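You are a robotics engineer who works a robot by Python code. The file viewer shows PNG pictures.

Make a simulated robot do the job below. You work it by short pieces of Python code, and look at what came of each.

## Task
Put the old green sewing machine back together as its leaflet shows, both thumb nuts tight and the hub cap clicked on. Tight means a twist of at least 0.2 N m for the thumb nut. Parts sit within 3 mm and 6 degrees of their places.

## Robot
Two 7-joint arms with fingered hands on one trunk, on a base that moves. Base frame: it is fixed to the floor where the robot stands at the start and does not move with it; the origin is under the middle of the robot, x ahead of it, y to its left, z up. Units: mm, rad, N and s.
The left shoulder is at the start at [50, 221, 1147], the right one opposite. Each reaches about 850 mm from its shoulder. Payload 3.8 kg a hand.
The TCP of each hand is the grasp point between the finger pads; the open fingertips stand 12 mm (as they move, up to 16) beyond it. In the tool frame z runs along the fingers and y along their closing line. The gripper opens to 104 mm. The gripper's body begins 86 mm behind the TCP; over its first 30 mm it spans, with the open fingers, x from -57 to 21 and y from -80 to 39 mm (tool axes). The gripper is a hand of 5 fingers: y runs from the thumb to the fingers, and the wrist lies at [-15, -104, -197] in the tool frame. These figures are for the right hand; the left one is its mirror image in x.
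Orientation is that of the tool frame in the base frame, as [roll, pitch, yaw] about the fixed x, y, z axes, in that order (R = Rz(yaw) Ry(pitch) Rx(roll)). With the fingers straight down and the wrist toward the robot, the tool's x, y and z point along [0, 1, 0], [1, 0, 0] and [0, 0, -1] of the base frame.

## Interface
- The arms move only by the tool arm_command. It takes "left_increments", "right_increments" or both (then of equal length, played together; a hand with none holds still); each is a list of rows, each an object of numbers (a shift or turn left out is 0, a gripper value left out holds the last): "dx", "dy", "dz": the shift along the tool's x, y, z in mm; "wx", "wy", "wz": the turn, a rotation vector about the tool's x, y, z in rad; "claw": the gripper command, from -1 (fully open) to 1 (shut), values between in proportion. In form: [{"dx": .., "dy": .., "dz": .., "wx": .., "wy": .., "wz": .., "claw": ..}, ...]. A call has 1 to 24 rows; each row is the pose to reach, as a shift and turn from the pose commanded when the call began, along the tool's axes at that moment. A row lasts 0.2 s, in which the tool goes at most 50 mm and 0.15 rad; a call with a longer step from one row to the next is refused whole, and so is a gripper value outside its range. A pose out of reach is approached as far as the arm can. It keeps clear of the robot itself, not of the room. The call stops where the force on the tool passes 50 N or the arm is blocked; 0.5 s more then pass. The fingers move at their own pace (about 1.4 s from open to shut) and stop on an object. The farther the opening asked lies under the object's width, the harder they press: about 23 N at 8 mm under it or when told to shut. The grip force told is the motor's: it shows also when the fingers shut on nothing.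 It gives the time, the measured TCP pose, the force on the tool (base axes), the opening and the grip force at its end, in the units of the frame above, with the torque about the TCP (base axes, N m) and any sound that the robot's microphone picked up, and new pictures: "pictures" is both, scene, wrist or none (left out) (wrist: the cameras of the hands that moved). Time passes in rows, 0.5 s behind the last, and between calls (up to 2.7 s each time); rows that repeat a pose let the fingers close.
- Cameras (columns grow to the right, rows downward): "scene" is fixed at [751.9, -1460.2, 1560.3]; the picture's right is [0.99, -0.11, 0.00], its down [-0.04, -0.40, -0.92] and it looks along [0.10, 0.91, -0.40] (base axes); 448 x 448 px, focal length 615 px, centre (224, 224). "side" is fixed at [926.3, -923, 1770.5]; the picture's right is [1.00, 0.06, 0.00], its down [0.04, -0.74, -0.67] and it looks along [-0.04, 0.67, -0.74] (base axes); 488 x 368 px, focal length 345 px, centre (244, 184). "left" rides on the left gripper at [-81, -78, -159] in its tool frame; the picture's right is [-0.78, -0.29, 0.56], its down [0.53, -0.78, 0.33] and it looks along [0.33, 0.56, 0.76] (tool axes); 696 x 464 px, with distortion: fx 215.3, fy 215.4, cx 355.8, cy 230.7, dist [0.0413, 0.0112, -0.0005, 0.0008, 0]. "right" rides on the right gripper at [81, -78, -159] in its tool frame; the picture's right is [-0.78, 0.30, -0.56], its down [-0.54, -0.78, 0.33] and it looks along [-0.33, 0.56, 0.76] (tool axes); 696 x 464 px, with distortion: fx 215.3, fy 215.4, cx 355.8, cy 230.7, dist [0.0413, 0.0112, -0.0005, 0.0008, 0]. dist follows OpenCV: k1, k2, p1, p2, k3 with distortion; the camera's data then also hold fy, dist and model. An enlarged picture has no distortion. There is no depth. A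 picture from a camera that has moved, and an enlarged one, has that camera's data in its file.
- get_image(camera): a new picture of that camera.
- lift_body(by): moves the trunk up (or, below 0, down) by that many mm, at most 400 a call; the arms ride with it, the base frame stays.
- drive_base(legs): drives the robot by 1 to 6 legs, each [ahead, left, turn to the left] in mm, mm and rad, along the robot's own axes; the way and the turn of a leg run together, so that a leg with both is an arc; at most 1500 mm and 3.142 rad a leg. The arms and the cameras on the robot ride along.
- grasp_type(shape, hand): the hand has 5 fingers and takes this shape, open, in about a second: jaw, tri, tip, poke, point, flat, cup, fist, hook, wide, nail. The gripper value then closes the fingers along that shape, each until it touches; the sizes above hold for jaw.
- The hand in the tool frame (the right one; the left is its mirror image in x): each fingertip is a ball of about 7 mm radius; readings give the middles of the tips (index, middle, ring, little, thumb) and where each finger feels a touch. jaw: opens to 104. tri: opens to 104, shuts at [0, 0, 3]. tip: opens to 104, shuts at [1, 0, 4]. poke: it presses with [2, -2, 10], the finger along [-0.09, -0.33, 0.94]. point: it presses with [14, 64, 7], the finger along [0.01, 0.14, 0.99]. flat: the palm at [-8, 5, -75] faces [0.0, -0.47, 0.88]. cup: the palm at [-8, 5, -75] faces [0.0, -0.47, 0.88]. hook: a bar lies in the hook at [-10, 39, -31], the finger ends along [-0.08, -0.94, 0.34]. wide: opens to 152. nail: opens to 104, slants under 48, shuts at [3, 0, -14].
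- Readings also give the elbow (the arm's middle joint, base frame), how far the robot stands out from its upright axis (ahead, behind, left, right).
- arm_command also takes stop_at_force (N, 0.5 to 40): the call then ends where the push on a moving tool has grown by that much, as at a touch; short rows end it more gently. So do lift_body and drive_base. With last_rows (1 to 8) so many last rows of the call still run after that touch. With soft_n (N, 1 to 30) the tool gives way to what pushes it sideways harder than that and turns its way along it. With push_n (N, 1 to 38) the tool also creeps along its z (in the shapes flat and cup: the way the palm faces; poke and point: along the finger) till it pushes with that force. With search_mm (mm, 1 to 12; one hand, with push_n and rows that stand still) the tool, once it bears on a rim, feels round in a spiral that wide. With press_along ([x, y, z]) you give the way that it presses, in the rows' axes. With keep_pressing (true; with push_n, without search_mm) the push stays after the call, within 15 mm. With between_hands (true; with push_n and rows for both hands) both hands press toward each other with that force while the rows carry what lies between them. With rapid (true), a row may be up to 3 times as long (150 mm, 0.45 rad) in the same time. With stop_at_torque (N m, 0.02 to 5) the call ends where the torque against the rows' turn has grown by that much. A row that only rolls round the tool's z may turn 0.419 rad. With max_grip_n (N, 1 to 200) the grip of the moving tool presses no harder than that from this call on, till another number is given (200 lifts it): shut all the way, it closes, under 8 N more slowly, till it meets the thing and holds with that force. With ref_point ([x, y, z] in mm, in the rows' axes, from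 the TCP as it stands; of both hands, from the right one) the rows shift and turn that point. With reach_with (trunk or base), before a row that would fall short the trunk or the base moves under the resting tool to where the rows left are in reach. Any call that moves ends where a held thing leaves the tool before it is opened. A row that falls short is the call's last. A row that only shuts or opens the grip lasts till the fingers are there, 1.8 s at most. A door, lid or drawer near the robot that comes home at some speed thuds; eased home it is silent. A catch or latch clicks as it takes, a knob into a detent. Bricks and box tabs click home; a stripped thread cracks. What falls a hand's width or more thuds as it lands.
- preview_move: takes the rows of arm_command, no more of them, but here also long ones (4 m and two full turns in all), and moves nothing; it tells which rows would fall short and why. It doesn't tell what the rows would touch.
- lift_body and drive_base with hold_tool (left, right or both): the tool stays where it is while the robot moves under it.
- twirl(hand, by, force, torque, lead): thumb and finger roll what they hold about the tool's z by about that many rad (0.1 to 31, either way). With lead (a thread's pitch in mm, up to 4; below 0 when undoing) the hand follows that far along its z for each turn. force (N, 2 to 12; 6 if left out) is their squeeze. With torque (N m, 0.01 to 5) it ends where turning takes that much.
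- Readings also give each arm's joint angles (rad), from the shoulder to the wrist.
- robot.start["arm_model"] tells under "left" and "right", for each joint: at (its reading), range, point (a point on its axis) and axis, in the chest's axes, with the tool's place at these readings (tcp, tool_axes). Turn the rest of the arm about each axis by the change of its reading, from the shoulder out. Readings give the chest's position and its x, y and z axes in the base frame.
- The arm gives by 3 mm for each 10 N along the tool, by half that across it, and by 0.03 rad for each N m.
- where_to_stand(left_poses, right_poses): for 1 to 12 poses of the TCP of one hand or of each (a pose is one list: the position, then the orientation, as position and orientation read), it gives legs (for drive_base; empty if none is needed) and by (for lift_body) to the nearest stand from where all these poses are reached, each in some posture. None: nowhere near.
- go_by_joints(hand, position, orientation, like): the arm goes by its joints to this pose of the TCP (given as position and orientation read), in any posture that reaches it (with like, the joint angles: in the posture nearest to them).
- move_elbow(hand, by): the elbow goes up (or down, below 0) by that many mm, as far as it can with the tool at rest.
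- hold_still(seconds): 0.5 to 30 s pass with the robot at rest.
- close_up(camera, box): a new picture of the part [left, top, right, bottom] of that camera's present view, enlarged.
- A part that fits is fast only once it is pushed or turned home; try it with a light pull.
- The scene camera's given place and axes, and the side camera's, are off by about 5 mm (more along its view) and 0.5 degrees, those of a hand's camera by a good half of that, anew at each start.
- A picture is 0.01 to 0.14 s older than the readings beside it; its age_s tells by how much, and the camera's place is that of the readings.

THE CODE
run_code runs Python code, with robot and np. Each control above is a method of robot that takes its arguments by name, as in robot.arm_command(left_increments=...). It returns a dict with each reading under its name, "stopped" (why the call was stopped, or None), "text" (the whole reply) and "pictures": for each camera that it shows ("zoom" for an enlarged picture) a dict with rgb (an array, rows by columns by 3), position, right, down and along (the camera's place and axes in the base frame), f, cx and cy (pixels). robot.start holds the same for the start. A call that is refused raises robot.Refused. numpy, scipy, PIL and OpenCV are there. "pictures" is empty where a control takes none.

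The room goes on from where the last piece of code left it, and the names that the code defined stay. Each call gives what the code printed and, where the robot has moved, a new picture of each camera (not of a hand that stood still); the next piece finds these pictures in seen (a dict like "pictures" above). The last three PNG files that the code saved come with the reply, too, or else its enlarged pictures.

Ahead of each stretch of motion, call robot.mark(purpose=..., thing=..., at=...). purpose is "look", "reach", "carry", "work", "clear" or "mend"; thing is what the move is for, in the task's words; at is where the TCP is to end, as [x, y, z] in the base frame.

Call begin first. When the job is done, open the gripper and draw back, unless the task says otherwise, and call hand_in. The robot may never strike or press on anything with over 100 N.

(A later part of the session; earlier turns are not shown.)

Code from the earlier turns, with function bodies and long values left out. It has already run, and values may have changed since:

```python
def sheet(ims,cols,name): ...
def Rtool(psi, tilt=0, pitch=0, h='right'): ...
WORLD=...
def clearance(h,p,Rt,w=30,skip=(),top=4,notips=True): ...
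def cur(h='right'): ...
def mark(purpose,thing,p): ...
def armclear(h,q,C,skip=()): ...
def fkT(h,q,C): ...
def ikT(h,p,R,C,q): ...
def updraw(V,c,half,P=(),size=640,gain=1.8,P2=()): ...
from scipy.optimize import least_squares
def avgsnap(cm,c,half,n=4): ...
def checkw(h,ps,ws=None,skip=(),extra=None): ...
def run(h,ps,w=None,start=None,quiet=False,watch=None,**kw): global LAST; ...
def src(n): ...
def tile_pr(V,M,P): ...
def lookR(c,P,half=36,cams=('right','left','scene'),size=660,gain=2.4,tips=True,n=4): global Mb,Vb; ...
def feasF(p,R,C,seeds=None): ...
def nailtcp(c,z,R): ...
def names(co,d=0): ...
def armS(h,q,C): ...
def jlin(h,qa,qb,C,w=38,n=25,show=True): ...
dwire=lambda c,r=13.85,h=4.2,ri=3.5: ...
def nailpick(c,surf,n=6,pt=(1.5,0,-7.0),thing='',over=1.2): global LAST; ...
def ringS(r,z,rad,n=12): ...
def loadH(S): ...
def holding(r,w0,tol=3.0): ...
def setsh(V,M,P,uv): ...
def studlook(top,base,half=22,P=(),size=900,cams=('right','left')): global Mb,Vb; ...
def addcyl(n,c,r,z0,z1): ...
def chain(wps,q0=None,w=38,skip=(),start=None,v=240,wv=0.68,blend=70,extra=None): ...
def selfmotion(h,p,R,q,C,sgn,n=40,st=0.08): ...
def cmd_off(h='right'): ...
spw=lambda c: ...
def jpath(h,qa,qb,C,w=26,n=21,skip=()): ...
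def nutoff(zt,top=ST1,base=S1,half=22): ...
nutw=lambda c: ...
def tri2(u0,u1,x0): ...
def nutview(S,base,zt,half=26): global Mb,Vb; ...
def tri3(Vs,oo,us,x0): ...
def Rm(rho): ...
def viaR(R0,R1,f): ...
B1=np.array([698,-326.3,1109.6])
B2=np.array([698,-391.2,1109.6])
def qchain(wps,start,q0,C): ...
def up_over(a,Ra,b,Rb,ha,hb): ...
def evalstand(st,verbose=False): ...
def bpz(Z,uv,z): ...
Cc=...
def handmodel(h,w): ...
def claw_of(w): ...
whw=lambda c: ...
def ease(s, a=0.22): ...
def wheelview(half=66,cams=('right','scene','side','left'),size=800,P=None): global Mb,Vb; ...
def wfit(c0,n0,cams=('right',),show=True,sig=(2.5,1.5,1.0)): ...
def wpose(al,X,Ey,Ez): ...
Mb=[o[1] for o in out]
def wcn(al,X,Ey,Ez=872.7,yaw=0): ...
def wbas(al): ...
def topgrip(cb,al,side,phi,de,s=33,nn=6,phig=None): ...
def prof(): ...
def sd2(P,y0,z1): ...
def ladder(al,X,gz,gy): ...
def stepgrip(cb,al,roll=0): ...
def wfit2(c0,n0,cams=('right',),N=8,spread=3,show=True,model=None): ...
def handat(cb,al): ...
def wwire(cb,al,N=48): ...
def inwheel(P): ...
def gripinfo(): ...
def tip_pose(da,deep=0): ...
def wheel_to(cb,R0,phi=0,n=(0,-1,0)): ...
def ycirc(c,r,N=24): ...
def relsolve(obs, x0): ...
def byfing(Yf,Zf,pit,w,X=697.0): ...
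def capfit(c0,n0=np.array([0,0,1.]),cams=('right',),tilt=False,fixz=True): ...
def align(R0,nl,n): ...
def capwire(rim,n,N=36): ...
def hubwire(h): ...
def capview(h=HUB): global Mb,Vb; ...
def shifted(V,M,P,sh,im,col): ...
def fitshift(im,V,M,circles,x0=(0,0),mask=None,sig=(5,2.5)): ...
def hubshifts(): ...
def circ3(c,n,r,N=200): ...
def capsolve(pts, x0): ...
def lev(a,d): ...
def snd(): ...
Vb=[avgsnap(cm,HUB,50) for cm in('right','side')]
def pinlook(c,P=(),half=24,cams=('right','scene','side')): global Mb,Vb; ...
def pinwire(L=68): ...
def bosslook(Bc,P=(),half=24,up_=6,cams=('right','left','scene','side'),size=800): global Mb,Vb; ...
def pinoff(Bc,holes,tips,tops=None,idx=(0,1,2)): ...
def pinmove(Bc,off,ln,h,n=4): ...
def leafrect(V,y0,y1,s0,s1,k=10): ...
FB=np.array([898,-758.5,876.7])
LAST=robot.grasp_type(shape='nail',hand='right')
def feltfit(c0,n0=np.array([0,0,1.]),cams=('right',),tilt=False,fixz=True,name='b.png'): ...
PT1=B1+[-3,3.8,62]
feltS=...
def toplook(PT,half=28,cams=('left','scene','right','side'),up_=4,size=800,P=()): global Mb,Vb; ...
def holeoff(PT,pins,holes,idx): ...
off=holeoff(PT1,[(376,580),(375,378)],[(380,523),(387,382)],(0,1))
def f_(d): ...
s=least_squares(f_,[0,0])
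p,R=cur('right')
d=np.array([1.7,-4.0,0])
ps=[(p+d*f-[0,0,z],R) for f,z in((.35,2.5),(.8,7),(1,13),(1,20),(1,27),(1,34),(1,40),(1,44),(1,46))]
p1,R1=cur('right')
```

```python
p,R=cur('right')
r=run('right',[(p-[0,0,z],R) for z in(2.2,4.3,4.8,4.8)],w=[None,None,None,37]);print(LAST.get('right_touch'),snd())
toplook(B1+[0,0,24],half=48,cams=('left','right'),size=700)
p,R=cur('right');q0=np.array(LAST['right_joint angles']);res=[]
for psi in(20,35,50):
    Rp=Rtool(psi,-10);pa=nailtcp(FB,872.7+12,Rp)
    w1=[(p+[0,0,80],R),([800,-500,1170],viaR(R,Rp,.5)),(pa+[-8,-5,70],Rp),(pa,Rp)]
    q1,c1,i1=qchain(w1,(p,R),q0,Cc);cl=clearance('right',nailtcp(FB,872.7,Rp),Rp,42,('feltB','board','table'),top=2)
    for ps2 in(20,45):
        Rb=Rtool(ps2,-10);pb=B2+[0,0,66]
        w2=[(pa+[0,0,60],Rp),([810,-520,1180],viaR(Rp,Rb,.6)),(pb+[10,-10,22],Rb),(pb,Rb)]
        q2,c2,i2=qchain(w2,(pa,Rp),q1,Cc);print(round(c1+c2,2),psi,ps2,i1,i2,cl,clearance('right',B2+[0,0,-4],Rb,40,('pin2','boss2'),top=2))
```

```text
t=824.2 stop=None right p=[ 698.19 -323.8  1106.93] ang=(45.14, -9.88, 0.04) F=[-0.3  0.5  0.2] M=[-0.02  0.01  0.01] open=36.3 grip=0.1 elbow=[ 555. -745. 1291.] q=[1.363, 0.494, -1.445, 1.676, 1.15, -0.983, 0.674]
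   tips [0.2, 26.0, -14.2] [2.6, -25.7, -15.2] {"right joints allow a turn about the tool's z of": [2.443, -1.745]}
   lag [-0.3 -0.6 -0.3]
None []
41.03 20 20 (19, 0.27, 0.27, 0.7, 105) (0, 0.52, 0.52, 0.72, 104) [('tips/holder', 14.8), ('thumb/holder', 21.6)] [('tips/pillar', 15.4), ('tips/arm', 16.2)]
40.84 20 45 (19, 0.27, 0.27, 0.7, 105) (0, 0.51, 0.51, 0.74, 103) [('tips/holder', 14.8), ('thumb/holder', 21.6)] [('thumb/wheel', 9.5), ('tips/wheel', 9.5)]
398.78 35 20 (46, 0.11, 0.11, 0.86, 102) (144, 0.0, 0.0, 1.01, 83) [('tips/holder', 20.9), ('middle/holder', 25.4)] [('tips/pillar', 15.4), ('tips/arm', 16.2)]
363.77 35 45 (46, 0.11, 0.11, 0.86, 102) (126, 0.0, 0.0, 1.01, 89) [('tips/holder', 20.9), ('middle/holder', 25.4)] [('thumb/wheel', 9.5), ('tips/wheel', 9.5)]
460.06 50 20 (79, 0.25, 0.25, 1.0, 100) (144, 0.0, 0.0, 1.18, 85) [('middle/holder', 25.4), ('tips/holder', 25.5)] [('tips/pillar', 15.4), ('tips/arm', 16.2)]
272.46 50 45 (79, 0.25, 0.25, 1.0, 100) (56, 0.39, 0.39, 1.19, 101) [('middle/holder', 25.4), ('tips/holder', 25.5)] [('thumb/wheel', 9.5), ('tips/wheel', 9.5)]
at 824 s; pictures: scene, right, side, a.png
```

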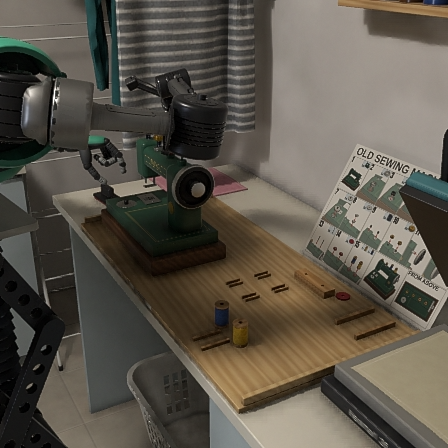

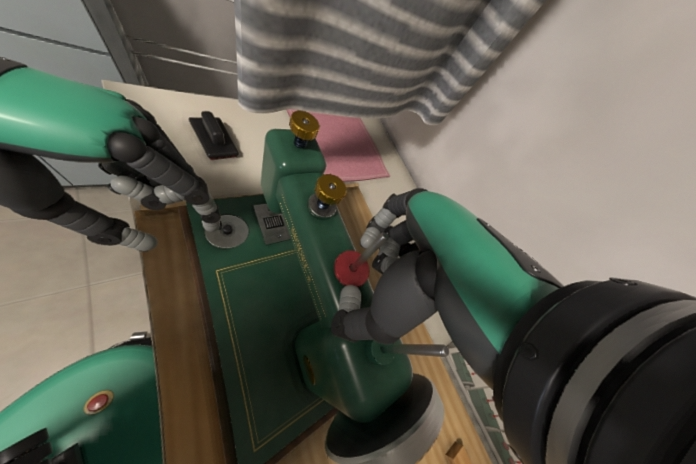

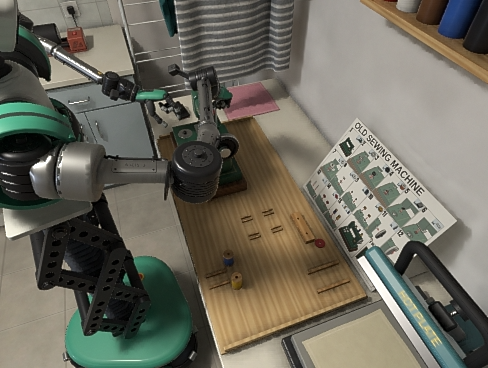

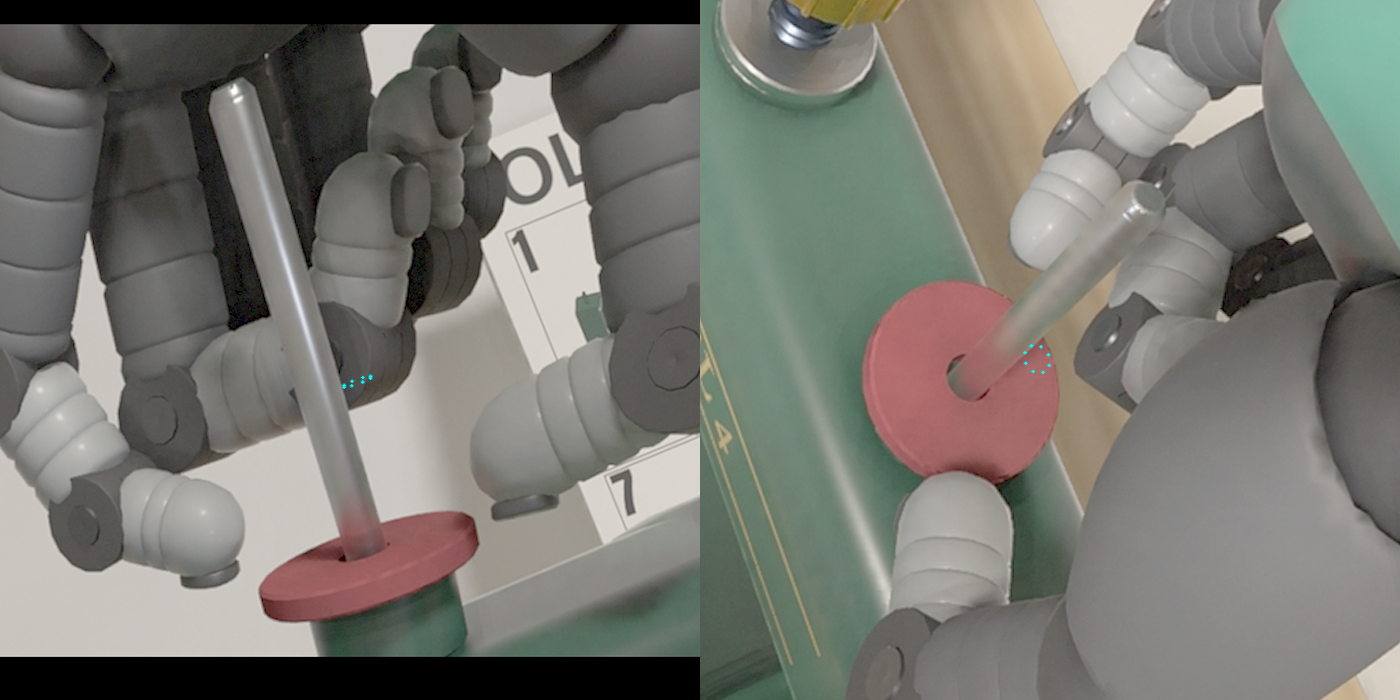

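```python
for psi in(-5,0,5,10,15):
  for tl in(-10,-7):
    Rp=Rtool(psi,tl);pa=nailtcp(FB,872.7,Rp);q,ok=ikT('right',pa,Rp,Cc,np.array([1.0,0.95,-1.5,1.0,0.9,-0.7,0.8]))
    print(psi,tl,ok,round(np.linalg.norm(fkT('right',q,Cc)[0]-pa),1),q.round(2),clearance('right',pa,Rp,42,('feltB','board','table'),top=3),armclear('right',q,Cc))
print(WORLD['holder'])
V=avgsnap('side',FB,50);V2=avgsnap('scene',FB,50)
hw=np.array([[x,y,z] for x in(855,886) for y in(-749,) for z in(872.7,890.5)])
sheet([updraw(v,FB+[-10,0,0],45,P=hw,size=700)[0] for v in(V,V2)],2,'a.png')
```

```text
-5 -10 True 0.0 [ 0.96  0.69 -1.38  0.66  1.46 -0.41  0.26] [('tips/holder', 1.9), ('thumb/holder', 2.6), ('little/rail5', 21.1)] (136, 'presslid')
-5 -7 True 0.0 [ 0.98  0.69 -1.41  0.69  1.32 -0.43  0.4 ] [('tips/holder', 1.3), ('thumb/holder', 2.0), ('middle/holder', 21.8)] (143, 'presslid')
0 -10 True 0.0 [ 0.96  0.66 -1.34  0.58  1.66 -0.44 -0.05] [('tips/holder', 5.3), ('thumb/holder', 6.3), ('little/rail5', 21.9)] (131, 'presslid')
0 -7 True 0.0 [ 0.98  0.68 -1.4   0.63  1.53 -0.42  0.1 ] [('tips/holder', 4.7), ('thumb/holder', 5.6), ('middle/holder', 22.3)] (137, 'presslid')
5 -10 True 0.0 [ 0.96  0.61 -1.26  0.47  1.82 -0.5  -0.35] [('tips/holder', 7.8), ('thumb/holder', 10.1), ('index/leaflet', 22.2)] (126, 'presslid')
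5 -7 True 0.0 [ 0.97  0.64 -1.34  0.55  1.71 -0.46 -0.19] [('tips/holder', 7.4), ('thumb/holder', 9.4), ('index/leaflet', 22.4)] (132, 'presslid')
10 -10 False 0.5 [ 1.    0.48 -1.14  0.19  1.95 -0.61 -0.71] [('tips/holder', 10.2), ('thumb/holder', 14.0), ('index/leaflet', 22.4)] (118, 'presslid')
10 -7 True 0.0 [ 0.97  0.59 -1.25  0.42  1.84 -0.53 -0.49] [('tips/holder', 9.8), ('thumb/holder', 13.3), ('index/leaflet', 22.8)] (127, 'presslid')
15 -10 False 14.2 [ 0.93  0.57 -1.07  0.38  1.86 -0.63 -0.69] [('tips/holder', 12.5), ('thumb/holder', 17.8), ('index/leaflet', 23.0)] (116, 'presslid')
15 -7 False 1.8 [ 1.    0.48 -1.15  0.19  1.95 -0.62 -0.8 ] [('tips/holder', 12.1), ('thumb/holder', 17.1), ('index/leaflet', 23.5)] (120, 'presslid')
([855, -749, 860], [886, -636, 890.5], 0)
at 824 s; pictures: a.png
```

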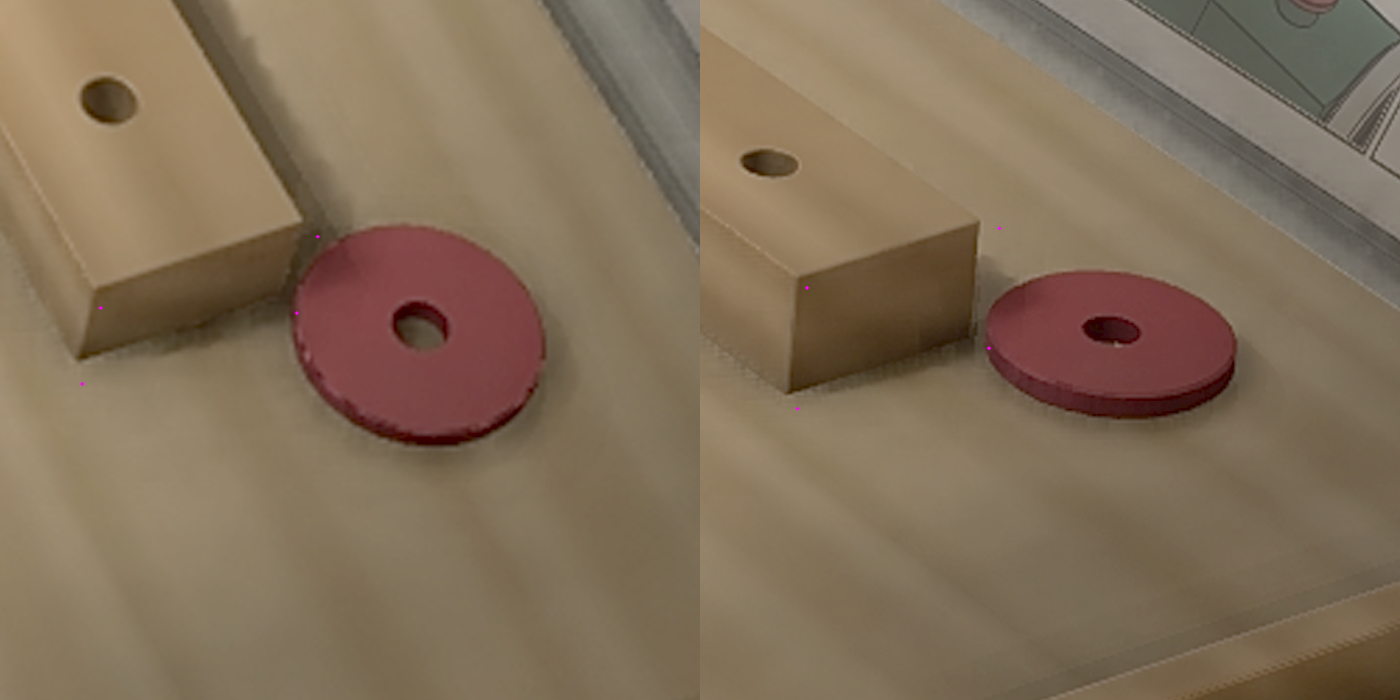

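```python
WORLD['holder']=([857,-745.5,860],[884.5,-639,890.5],0);WORLD['felt1']=([682,-342,1109],[714,-310,1113.5],2)
p,R=cur('right');Rp=Rtool(2,-8);pa=nailtcp(FB,872.7+19,Rp)+[0,-1.5,0]
wps=[(p+[-1.5,2,96],R),([800,-500,1170],viaR(R,Rp,.6)),(pa+[-6,-2,60],Rp),(pa,Rp)]
ps,Q,info=chain(wps,w=42,v=235,blend=30);print(info);ws=[None]*5+[42]*(len(ps)-5);hc=checkw('right',ps,ws);print([(x[0]-p).round().tolist() for x in ps[:6]])
assert info['err']<1 and min(c[1] for c in hc)>0
mark('reach','red felt',FB-[0,0,10])
r=run('right',ps,w=ws,watch=.5)
cF,_=feltfit(FB,name=None)
lookR(FB+[0,0,10],[],half=46,tips=False,cams=('right','scene','side'),size=660)
```

```text
{'n': 22, 'err': 0.1, 'm': 0.67, 'dq': 0.18, 'q6min': 0.46, 'arm': (109, 'pin2'), 'hand': ('tips/holder', 13.2), 'end': [0.99, 0.73, -1.38, 0.71, 1.56, -0.46, 0.06]}
22 rows; hand [0, 0, 8, 32, 34, 33, 63, 74, 84, 99, 125, 154, 155, 132, 108, 83, 53, 29, 18, 14, 13, 13] ('middle/pin1', 0.6) arm (109, 'pin2') ikerr 0.1 margin 0.72 end [ 1.    0.76 -1.39  0.75  1.53 -0.47  0.11]
  steps 45 0.097 every row is in reach
[[-0.0, 0.0, 5.0], [-0.0, 0.0, 19.0], [-1.0, 1.0, 47.0], [1.0, -3.0, 85.0], [18.0, -32.0, 90.0], [41.0, -71.0, 83.0]]
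t=828.8 stop=None right p=[ 898.2  -758.68  882.35] ang=(2.34, -8.2, -0.07) F=[0.4 1.  0.6] M=[ 0.04 -0.01  0.01] open=41.7 grip=0.0 elbow=[ 498. -822. 1220.] q=[0.991, 0.749, -1.36, 0.733, 1.543, -0.473, 0.068]
   tips [1.0, 28.3, -14.6] [2.6, -28.9, -13.3] {"right joints allow a turn about the tool's z of": [0.0, 0.0]}
   lag [-0.  -1.7  0.1]
('right',) [ 897.7 -758.3  876.7] [0. 0. 1.] tool [-0.4 -0.5  5.6]
at 829 s; pictures: scene, right, side, a.png
```

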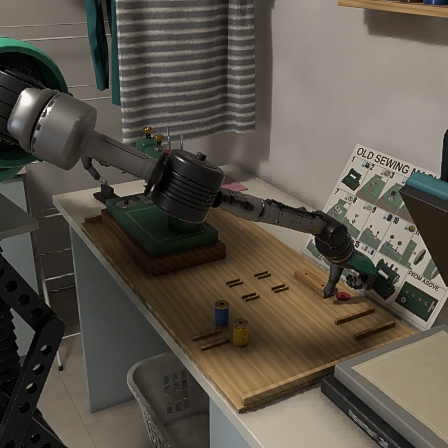

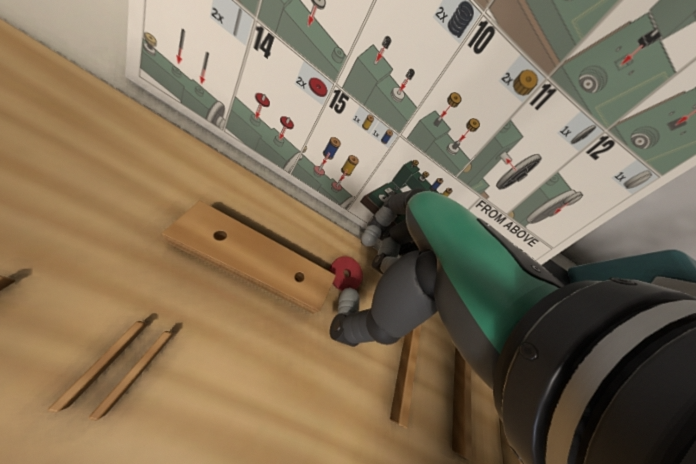

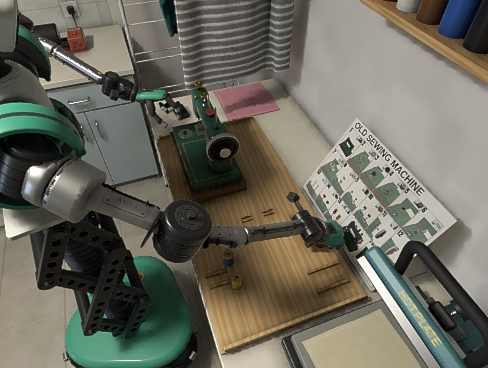

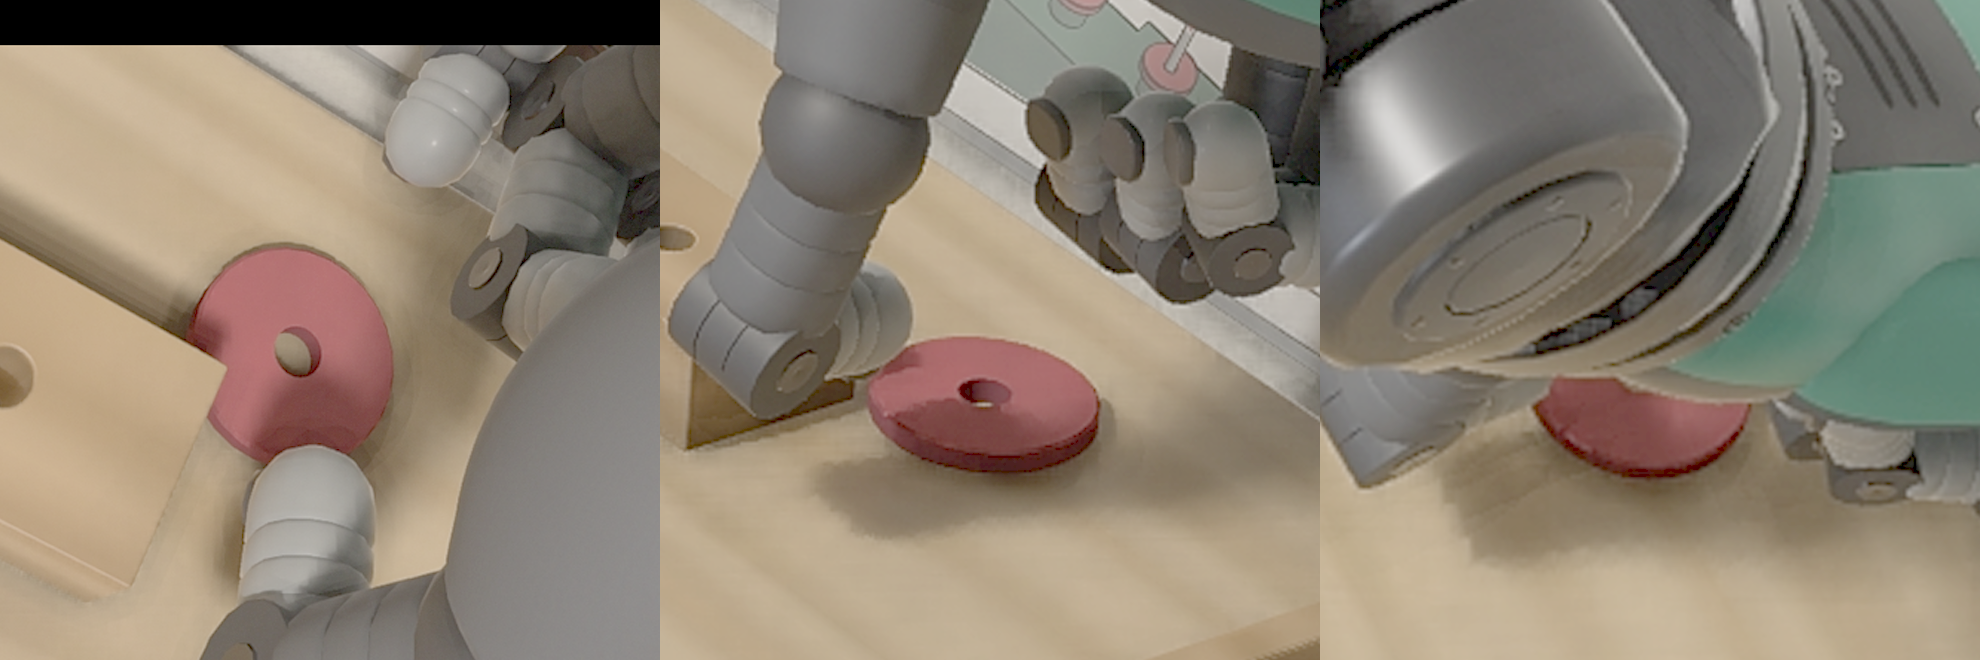

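```python
r=nailpick(cF,872.7,5,thing='red felt')
print(LAST['text'][:600])
cF2,_=feltfit(cF,name='b.png')
p,R=cur('right');Fl=R.T@(cF2-p);print(Fl)
```

```text
t=830.1 stop=None right p=[ 897.47 -758.36  867.45] ang=(2.4, -8.3, -0.07) F=[ 0.   0.3 -1.2] M=[ 0.01 -0.01  0.01] open=41.7 grip=0.1 elbow=[ 503. -810. 1213.] q=[0.967, 0.703, -1.328, 0.66, 1.585, -0.459, -0.012]
   tips [1.0, 28.3, -14.6] [2.6, -28.9, -13.3] {"right joints allow a turn about the tool's z of": [0.0, 0.0]}
   lag [-0.  -2.1  0.5]
t=831.6 stop=None right p=[ 897.93 -758.83  863.45] ang=(2.22, -8.1, -0.07) F=[-1.2 -0.9  5. ] M=[-0.04  0.02 -0.03] open=25.7 grip=3.6 elbow=[ 504. -805. 1210.] q=[0.962, 0.691, -1.319, 0.637, 1.595, -0.459, -0.033]
   tips [3.4, 17.9, -12.5] [2.1, -24.9, -14.9] {'right_mean force': [-0.36, -0.22, 1.9], 'right_touch': [[2.4, 13.6, -10.3], None, None, None, [0.2, -20.3, -9.3]], "right joints allow a turn about the tool's z of": [0.0, 0.0]}
   lag [ 0.3 -1.9  0.4]
clock: 831.6
left_position: [623.4, 24.3, 1041.5]
left_orientation: [2.689, 0.353, 1.762]
left_wrist_force: [0.2, -1.0, 0.4]
left_mean force: [-0.02, 0.06, -0.13]
left_torque: [0.03, -0.02, -0.01]
left_opening: 39.2
left_finger_force: 0.2
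left_shape: tip
left_fingertips: [[0.3, 27.3, 4.3], [9.4, -3.9, -47.1], [24.6, -6.3, -54.9], [35.9, -8.3, -62.1], [0.8, -28.2, 2.9]]
left_joint angles: [0.354, 1.494, -0.998, 2.299, -0.365, -0.295, 1.941]
left_elbow: [143.5, 115.3, 1303.0]
right_position: [1126.6, -341.0, 865.3]
right_orientation: [-3.14, -0.143, 2.019]
right_wrist_force: [-0.7, -1.3, 5.0]
ri
('right',) [ 895.5 -757.4  876.7] [0. 0. 1.] tool [  3.4  -2.4 -12.9]
[  3.39744693  -2.39188552 -12.89523261]
at 832 s; pictures: scene, right, side, b.png
```

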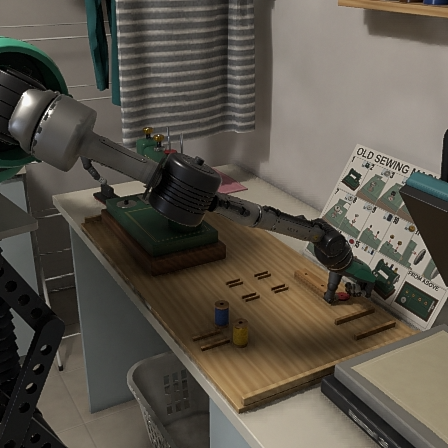

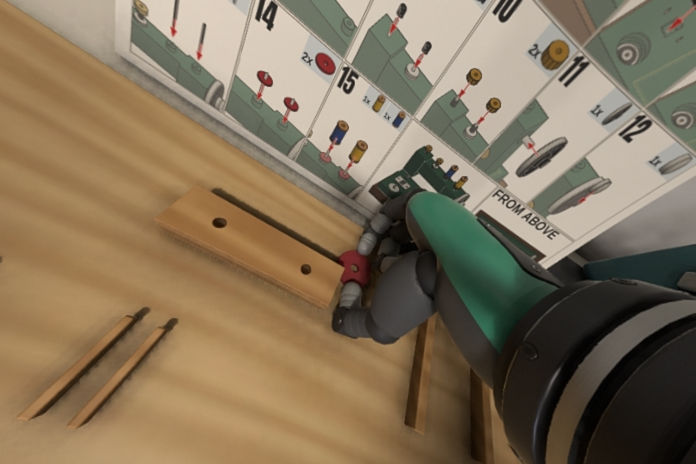

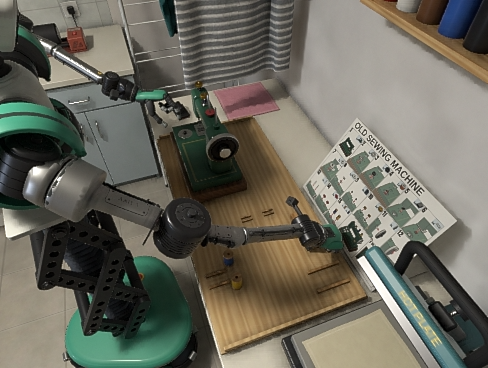

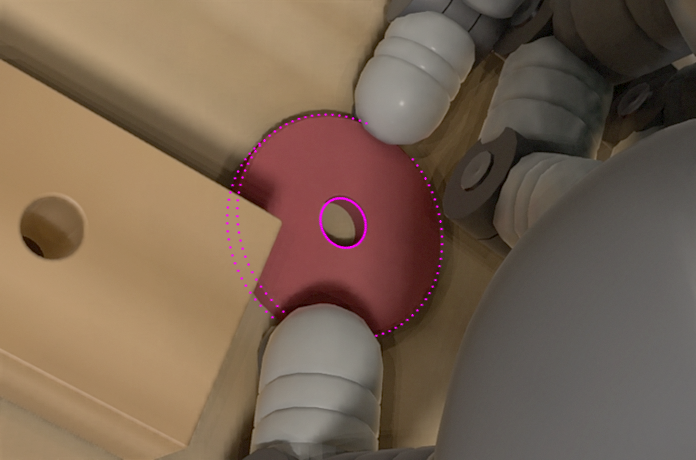

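```python
PT2=B2+[0,0,63.0]
print(PT2, feltS.shape, feltS[:3])
p,R=cur('right')
for psi,tl in[(20,-10),(25,-10),(30,-10),(35,-10),(25,-8)]:
    Rb=Rtool(psi,tl)
    ph=PT2+[0,0,11.6]-Rb@Fl
    wps=[(p+[0,0,45],R),(np.array([860,-690,1060.]),Rtool(10,-9)),(np.array([790,-510,1195.]),Rb),(ph+[0,0,14],Rb),(ph,Rb)]
    ps,Q,info=chain(wps,w=26)
    pe=B2+[0,0,5.1]-Rb@Fl
    print(psi,tl,info,clearance('right',pe,Rb,37,('pin2','boss2'),top=3))
```

```text
[ 698.  -391.2 1172.6] (12, 4) [[15.92301504  0.31490593 -8.4817995   3.        ]
 [14.11164879  7.06959624 -8.4817995   3.        ]
 [ 9.16363117 12.01166165 -8.4817995   3.        ]]
20 -10 {'n': 19, 'err': 0.1, 'm': 0.57, 'dq': 0.22, 'q6min': 0.46, 'arm': (125, 'presslid'), 'hand': ('tips/pin2', 12.6), 'end': [1.48, 0.66, -1.43, 1.93, 1.01, -1.24, 1.2]} [('tips/pillar', 11.2), ('tips/arm', 12.6), ('little/wheel', 14.9)]
25 -10 {'n': 19, 'err': 0.1, 'm': 0.57, 'dq': 0.22, 'q6min': 0.46, 'arm': (125, 'presslid'), 'hand': ('tips/pin2', 12.6), 'end': [1.48, 0.68, -1.43, 1.92, 1.06, -1.19, 1.09]} [('tips/pillar', 11.2), ('tips/arm', 11.9), ('little/wheel', 16.1)]
30 -10 {'n': 19, 'err': 0.1, 'm': 0.57, 'dq': 0.22, 'q6min': 0.46, 'arm': (125, 'presslid'), 'hand': ('tips/pin2', 12.6), 'end': [1.47, 0.69, -1.42, 1.9, 1.12, -1.14, 0.98]} [('tips/pillar', 11.2), ('tips/arm', 11.5), ('thumb/wheel', 15.3)]
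35 -10 {'n': 19, 'err': 0.1, 'm': 0.57, 'dq': 0.22, 'q6min': 0.46, 'arm': (125, 'presslid'), 'hand': ('tips/pin2', 12.6), 'end': [1.47, 0.7, -1.42, 1.88, 1.18, -1.1, 0.85]} [('tips/pillar', 11.2), ('tips/arm', 11.3), ('thumb/wheel', 12.6)]
25 -8 {'n': 19, 'err': 0.1, 'm': 0.57, 'dq': 0.22, 'q6min': 0.46, 'arm': (125, 'presslid'), 'hand': ('tips/pin2', 12.7), 'end': [1.48, 0.66, -1.43, 1.91, 1.05, -1.22, 1.09]} [('tips/pillar', 11.3), ('tips/arm', 12.0), ('thumb/pillar', 17.9)]
at 832 s; pictures: none, as the robot has not moved
```

```python
p,R=cur('right');Rb=Rtool(25,-8.2)
ph=PT2+[0,0,11.6]-Rb@Fl
mark('carry','red felt',ph)
ps=[(p+[0,-0.3*i,dz],R) for i,dz in enumerate((3,9,16,24,34))]
r=run('right',ps)
p,R=cur('right')
cF3,nF3=feltfit(p+R@Fl,fixz=False,tilt=True,name='b.png');print(R.T@(cF3-p),R.T@nF3)
```

```text
t=833.1 stop=None right p=[ 898.53 -759.36  898.2 ] ang=(2.23, -8.04, 0.0) F=[0.4 0.2 0.2] M=[-0.01 -0.01  0.03] open=25.9 grip=2.7 elbow=[ 500. -834. 1229.] q=[1.007, 0.798, -1.36, 0.817, 1.484, -0.496, 0.143]
   tips [1.7, 17.7, -13.3] [2.1, -22.3, -15.2] {'right_touch': [[-0.1, 14.3, -7.3], None, None, None, [1.3, -18.0, -8.3]], "right joints allow a turn about the tool's z of": [0.0, 0.0]}
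   lag [-0.5 -2.6 -0.4]
('right',) [ 897.6 -758.   908.5] [0.034 0.02  0.999] tool [  2.8  -0.9 -10. ]
[ 2.82170964 -0.90863498 -9.97185422] [ 0.1586733   0.03447308 -0.98672914]
at 833 s; pictures: scene, right, side, b.png
```

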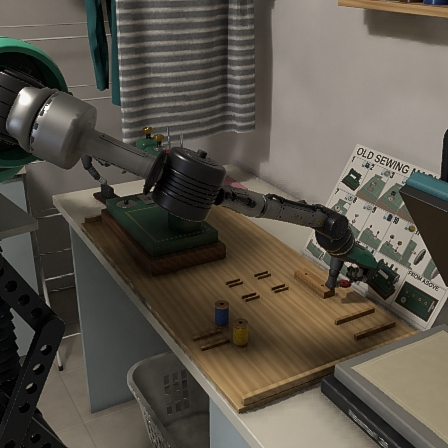

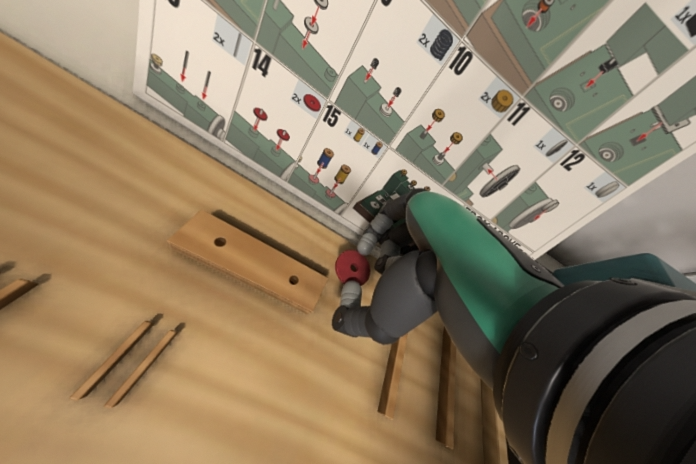

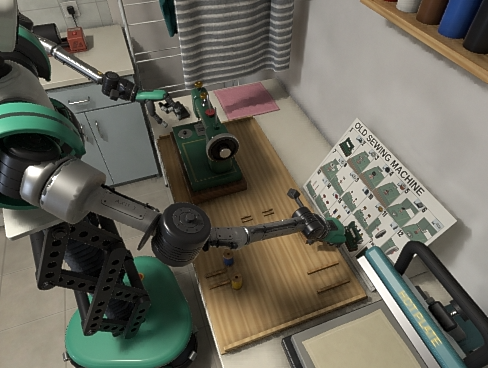

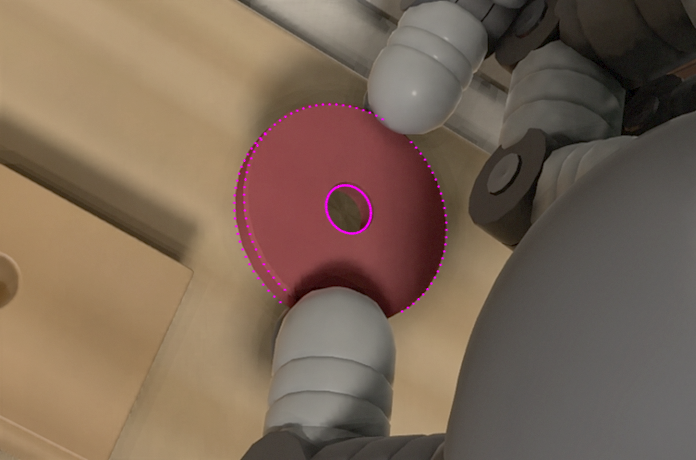

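```python
p,R=cur('right');Fl=R.T@(cF3-p)
Rb=Rtool(25,-8.6)
ph=PT2+[0,0,11.6]-Rb@Fl
wps=[(p+[-5,5,40],R),(np.array([860,-690,1070.]),Rtool(10,-8.4)),(np.array([785,-505,1200.]),Rb),(ph+[0,0,16],Rb),(ph,Rb)]
ps,Q,info=chain(wps,w=26,v=200);print(info)
checkw('right',ps,extra=feltS)
for q,(a,b) in zip(Q,ps): print(a.round(0),q.round(2))
```

```text
{'n': 20, 'err': 0.1, 'm': 0.59, 'dq': 0.16, 'q6min': 0.49, 'arm': (123, 'presslid'), 'hand': ('tips/pin2', 15.8), 'end': [1.46, 0.67, -1.4, 1.92, 1.04, -1.23, 1.08]}
20 rows; hand [20, 33, 58, 92, 118, 142, 165, 188, 161, 134, 113, 98, 90, 75, 41, 25, 17, 12, 10, 10] ('load/pin2', 10.2) arm (122, 'presslid') ikerr 0.1 margin 0.6 end [ 1.47  0.66 -1.4   1.92  1.05 -1.24  1.08]
  steps 40 0.044 every row is in reach
[ 898. -759.  903.] [ 1.01  0.79 -1.36  0.81  1.48 -0.49  0.15]
[ 896. -757.  917.] [ 1.03  0.83 -1.38  0.88  1.43 -0.51  0.23]
[ 892. -751.  944.] [ 1.07  0.9  -1.4   1.01  1.36 -0.55  0.33]
[ 883. -735.  979.] [ 1.12  0.97 -1.41  1.17  1.31 -0.62  0.41]
[ 874. -718. 1014.] [ 1.17  1.02 -1.4   1.3   1.28 -0.69  0.45]
[ 865. -698. 1046.] [ 1.22  1.06 -1.39  1.4   1.27 -0.76  0.48]
[ 854. -674. 1075.] [ 1.26  1.07 -1.38  1.49  1.27 -0.83  0.51]
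[ 843. -647. 1100.] [ 1.3   1.07 -1.37  1.56  1.26 -0.89  0.54]
[ 830. -616. 1122.] [ 1.33  1.05 -1.36  1.63  1.25 -0.94  0.57]
[ 818. -585. 1143.] [ 1.37  1.02 -1.35  1.68  1.25 -1.    0.6 ]
[ 805. -555. 1165.] [ 1.41  0.97 -1.34  1.71  1.26 -1.05  0.63]
[ 790. -523. 1182.] [ 1.44  0.92 -1.33  1.74  1.25 -1.1   0.67]
[ 772. -492. 1192.] [ 1.46  0.87 -1.33  1.78  1.23 -1.14  0.74]
[ 751. -461. 1196.] [ 1.47  0.82 -1.34  1.83  1.19 -1.17  0.83]
[ 728. -429. 1193.] [ 1.48  0.75 -1.36  1.88  1.14 -1.21  0.95]
[ 704. -398. 1190.] [ 1.49  0.68 -1.38  1.91  1.09 -1.25  1.05]
[ 699. -392. 1183.] [ 1.48  0.67 -1.39  1.92  1.06 -1.24  1.08]
[ 699. -392. 1177.] [ 1.47  0.67 -1.4   1.92  1.05 -1.23  1.08]
[ 699. -392. 1175.] [ 1.46  0.67 -1.4   1.92  1.05 -1.23  1.08]
[ 699. -392. 1174.] [ 1.46  0.67 -1.4   1.92  1.04 -1.23  1.08]
at 833 s; pictures: scene, side
```

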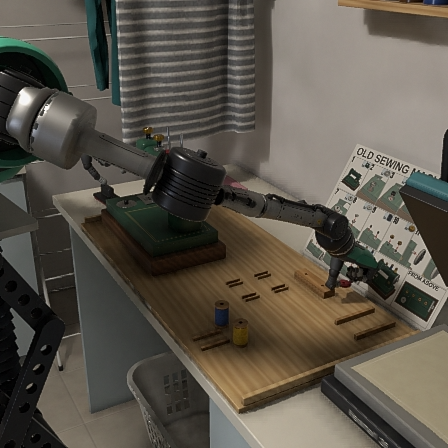

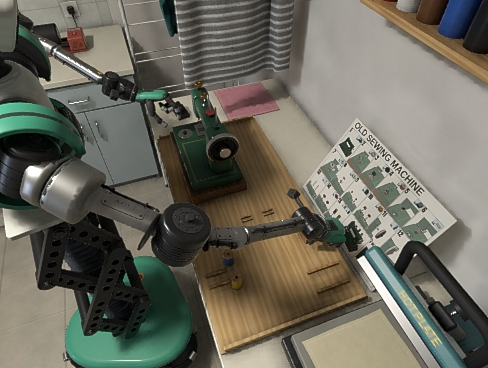

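```python
mark('carry','red felt',ph)
r=run('right',ps,watch=0.5)
toplook(PT2)
```

```text
t=837.5 stop=None right p=[ 700.66 -392.   1174.35] ang=(24.72, -8.53, -0.2) F=[ 0.1  0.6 -0.1] M=[-0.01 -0.01  0.  ] open=24.7 grip=3.3 elbow=[ 545. -796. 1325.] q=[1.489, 0.674, -1.398, 1.922, 1.073, -1.239, 1.08]
   tips [2.6, 18.7, -12.9] [1.8, -22.1, -14.7] {'right_touch': [[0.5, 14.3, -7.6], None, None, None, [0.7, -16.9, -6.9]], "right joints allow a turn about the tool's z of": [2.618, -2.793]}
   lag [-0.4 -2.9  0.8]
at 837 s; pictures: scene, right, side, a.png
```

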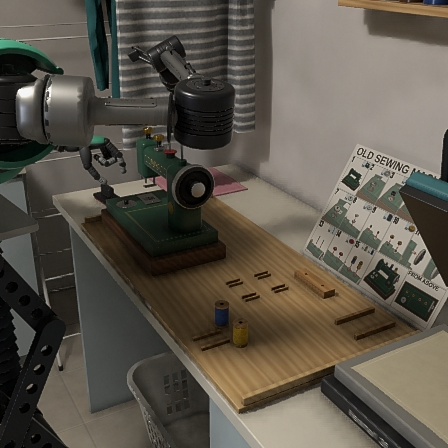

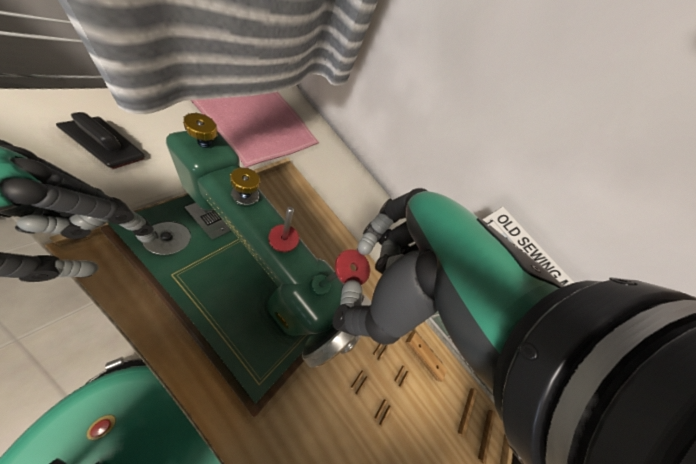

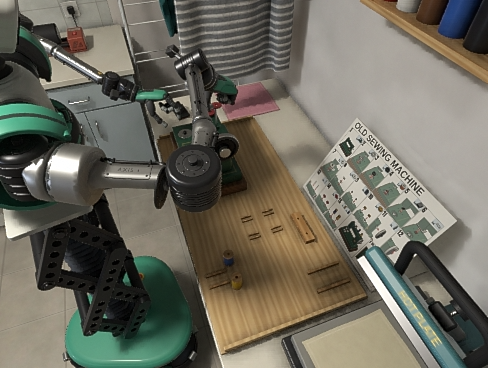

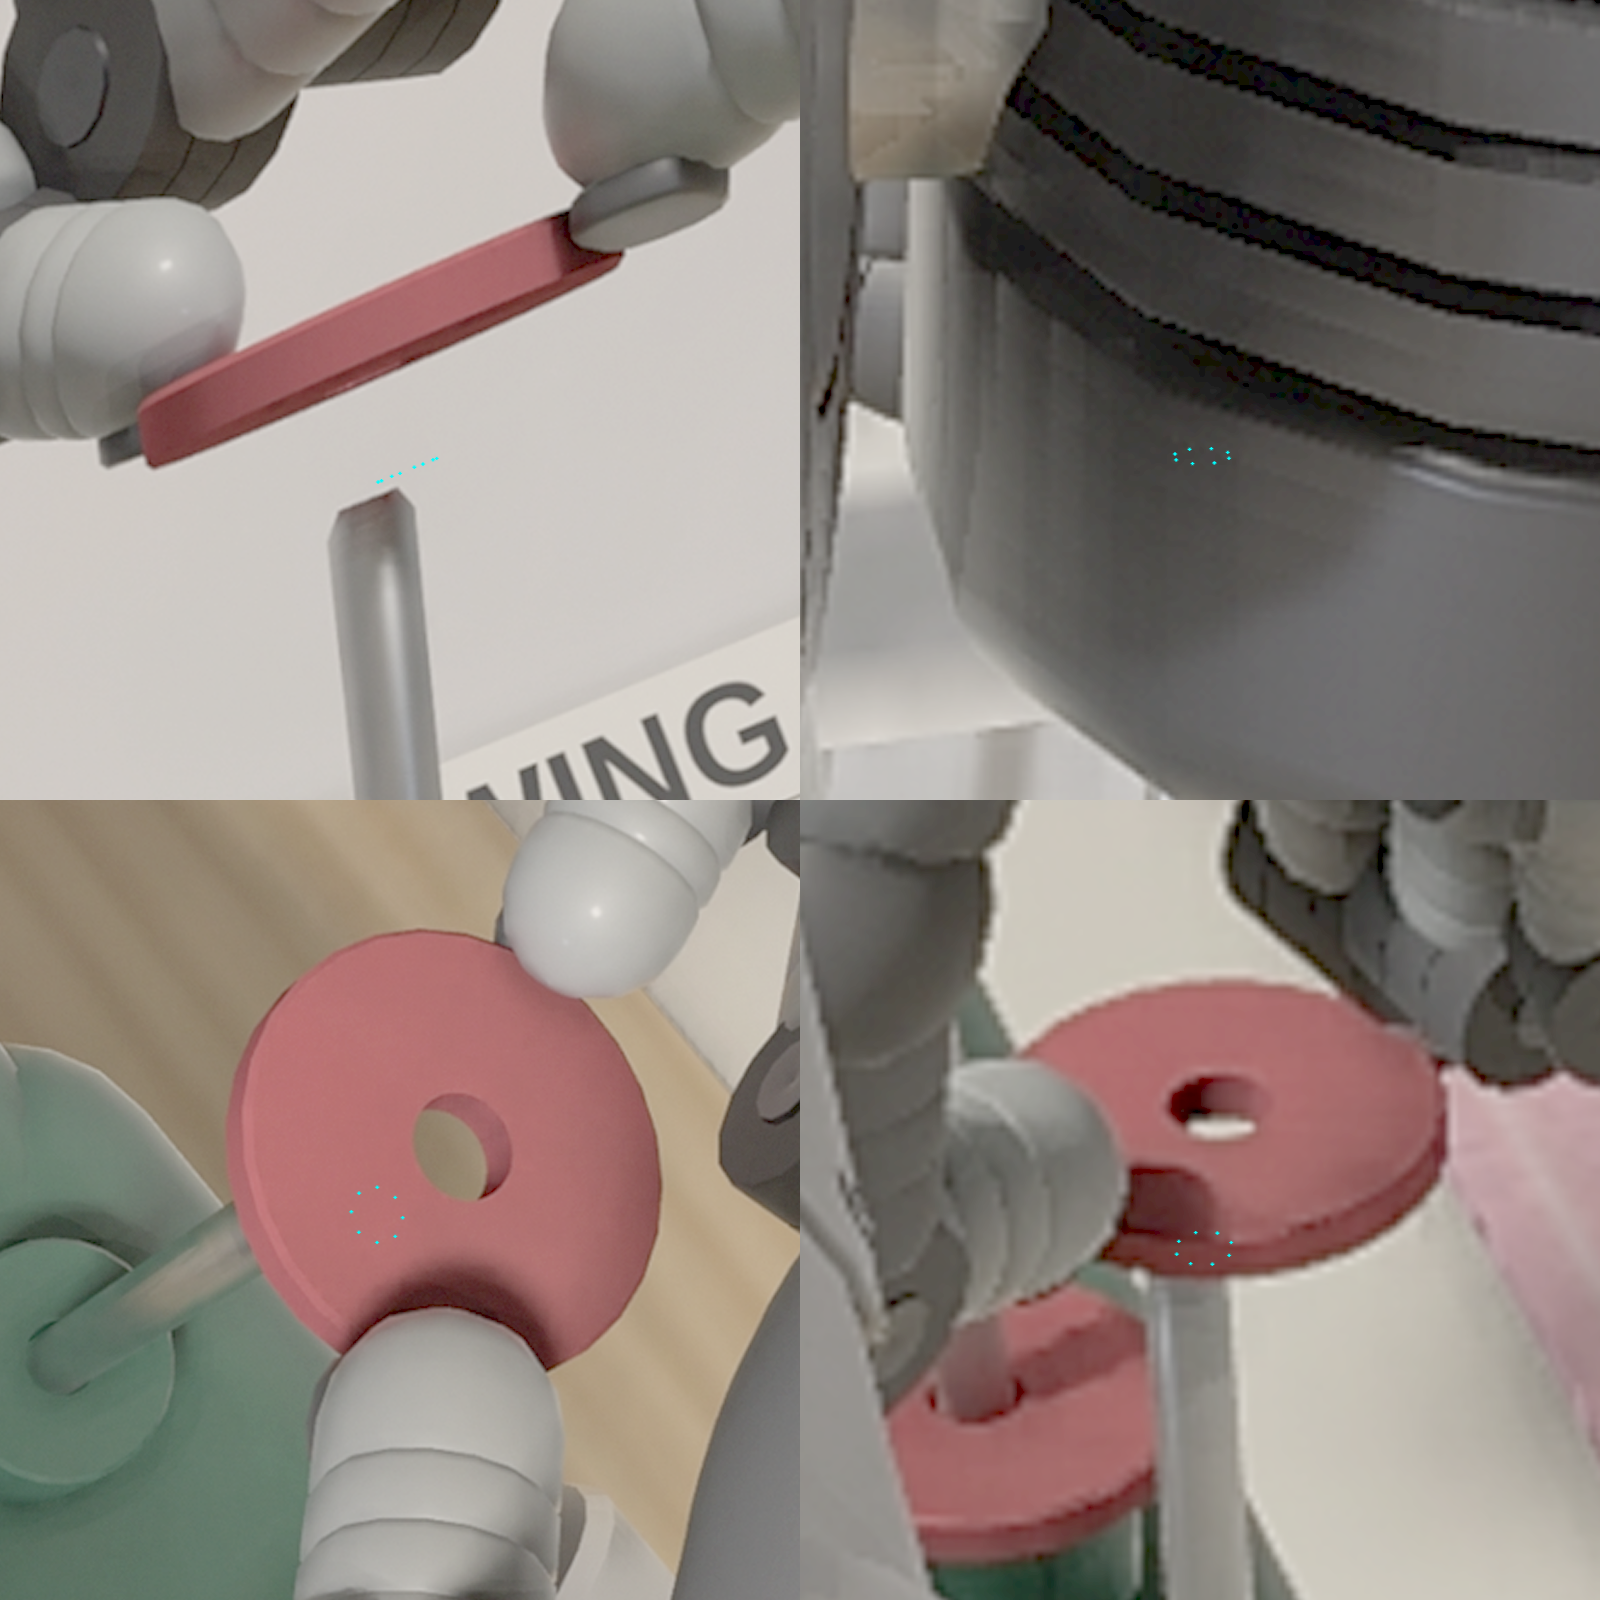

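```python
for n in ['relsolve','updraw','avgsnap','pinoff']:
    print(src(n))
p,R=cur('right')
cF4,nF4=feltfit(p+R@Fl,fixz=False,tilt=True,name=None);print(R.T@(cF4-p),nF4)
```

```text
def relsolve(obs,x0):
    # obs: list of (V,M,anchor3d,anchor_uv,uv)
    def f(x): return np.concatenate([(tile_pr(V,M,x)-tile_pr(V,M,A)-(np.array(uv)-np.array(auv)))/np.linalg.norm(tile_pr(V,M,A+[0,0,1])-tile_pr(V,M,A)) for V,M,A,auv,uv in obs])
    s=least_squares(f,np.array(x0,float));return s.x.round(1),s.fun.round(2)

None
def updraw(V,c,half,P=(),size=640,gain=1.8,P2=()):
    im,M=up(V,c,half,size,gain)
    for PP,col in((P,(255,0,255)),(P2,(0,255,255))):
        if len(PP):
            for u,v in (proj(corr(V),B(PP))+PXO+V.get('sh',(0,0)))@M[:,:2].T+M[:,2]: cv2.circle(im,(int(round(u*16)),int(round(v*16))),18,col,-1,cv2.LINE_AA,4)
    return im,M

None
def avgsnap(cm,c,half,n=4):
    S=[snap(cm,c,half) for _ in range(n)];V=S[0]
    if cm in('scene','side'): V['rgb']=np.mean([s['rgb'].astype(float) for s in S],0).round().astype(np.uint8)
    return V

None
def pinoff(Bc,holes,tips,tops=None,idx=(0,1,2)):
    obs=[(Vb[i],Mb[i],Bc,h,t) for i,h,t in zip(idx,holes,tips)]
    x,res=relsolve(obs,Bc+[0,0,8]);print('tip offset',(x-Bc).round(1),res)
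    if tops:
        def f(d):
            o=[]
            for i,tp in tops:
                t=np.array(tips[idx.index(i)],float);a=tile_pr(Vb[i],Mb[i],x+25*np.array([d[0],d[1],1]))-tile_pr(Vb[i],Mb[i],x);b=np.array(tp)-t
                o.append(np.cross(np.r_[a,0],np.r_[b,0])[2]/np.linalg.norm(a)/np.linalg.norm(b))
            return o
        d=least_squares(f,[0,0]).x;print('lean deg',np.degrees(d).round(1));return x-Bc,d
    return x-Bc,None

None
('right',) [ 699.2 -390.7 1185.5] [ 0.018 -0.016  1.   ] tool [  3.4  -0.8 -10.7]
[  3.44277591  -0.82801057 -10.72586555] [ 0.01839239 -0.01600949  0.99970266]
at 837 s; pictures: 6403_zoom.png, 6405_zoom.png, 6407_zoom.png
```

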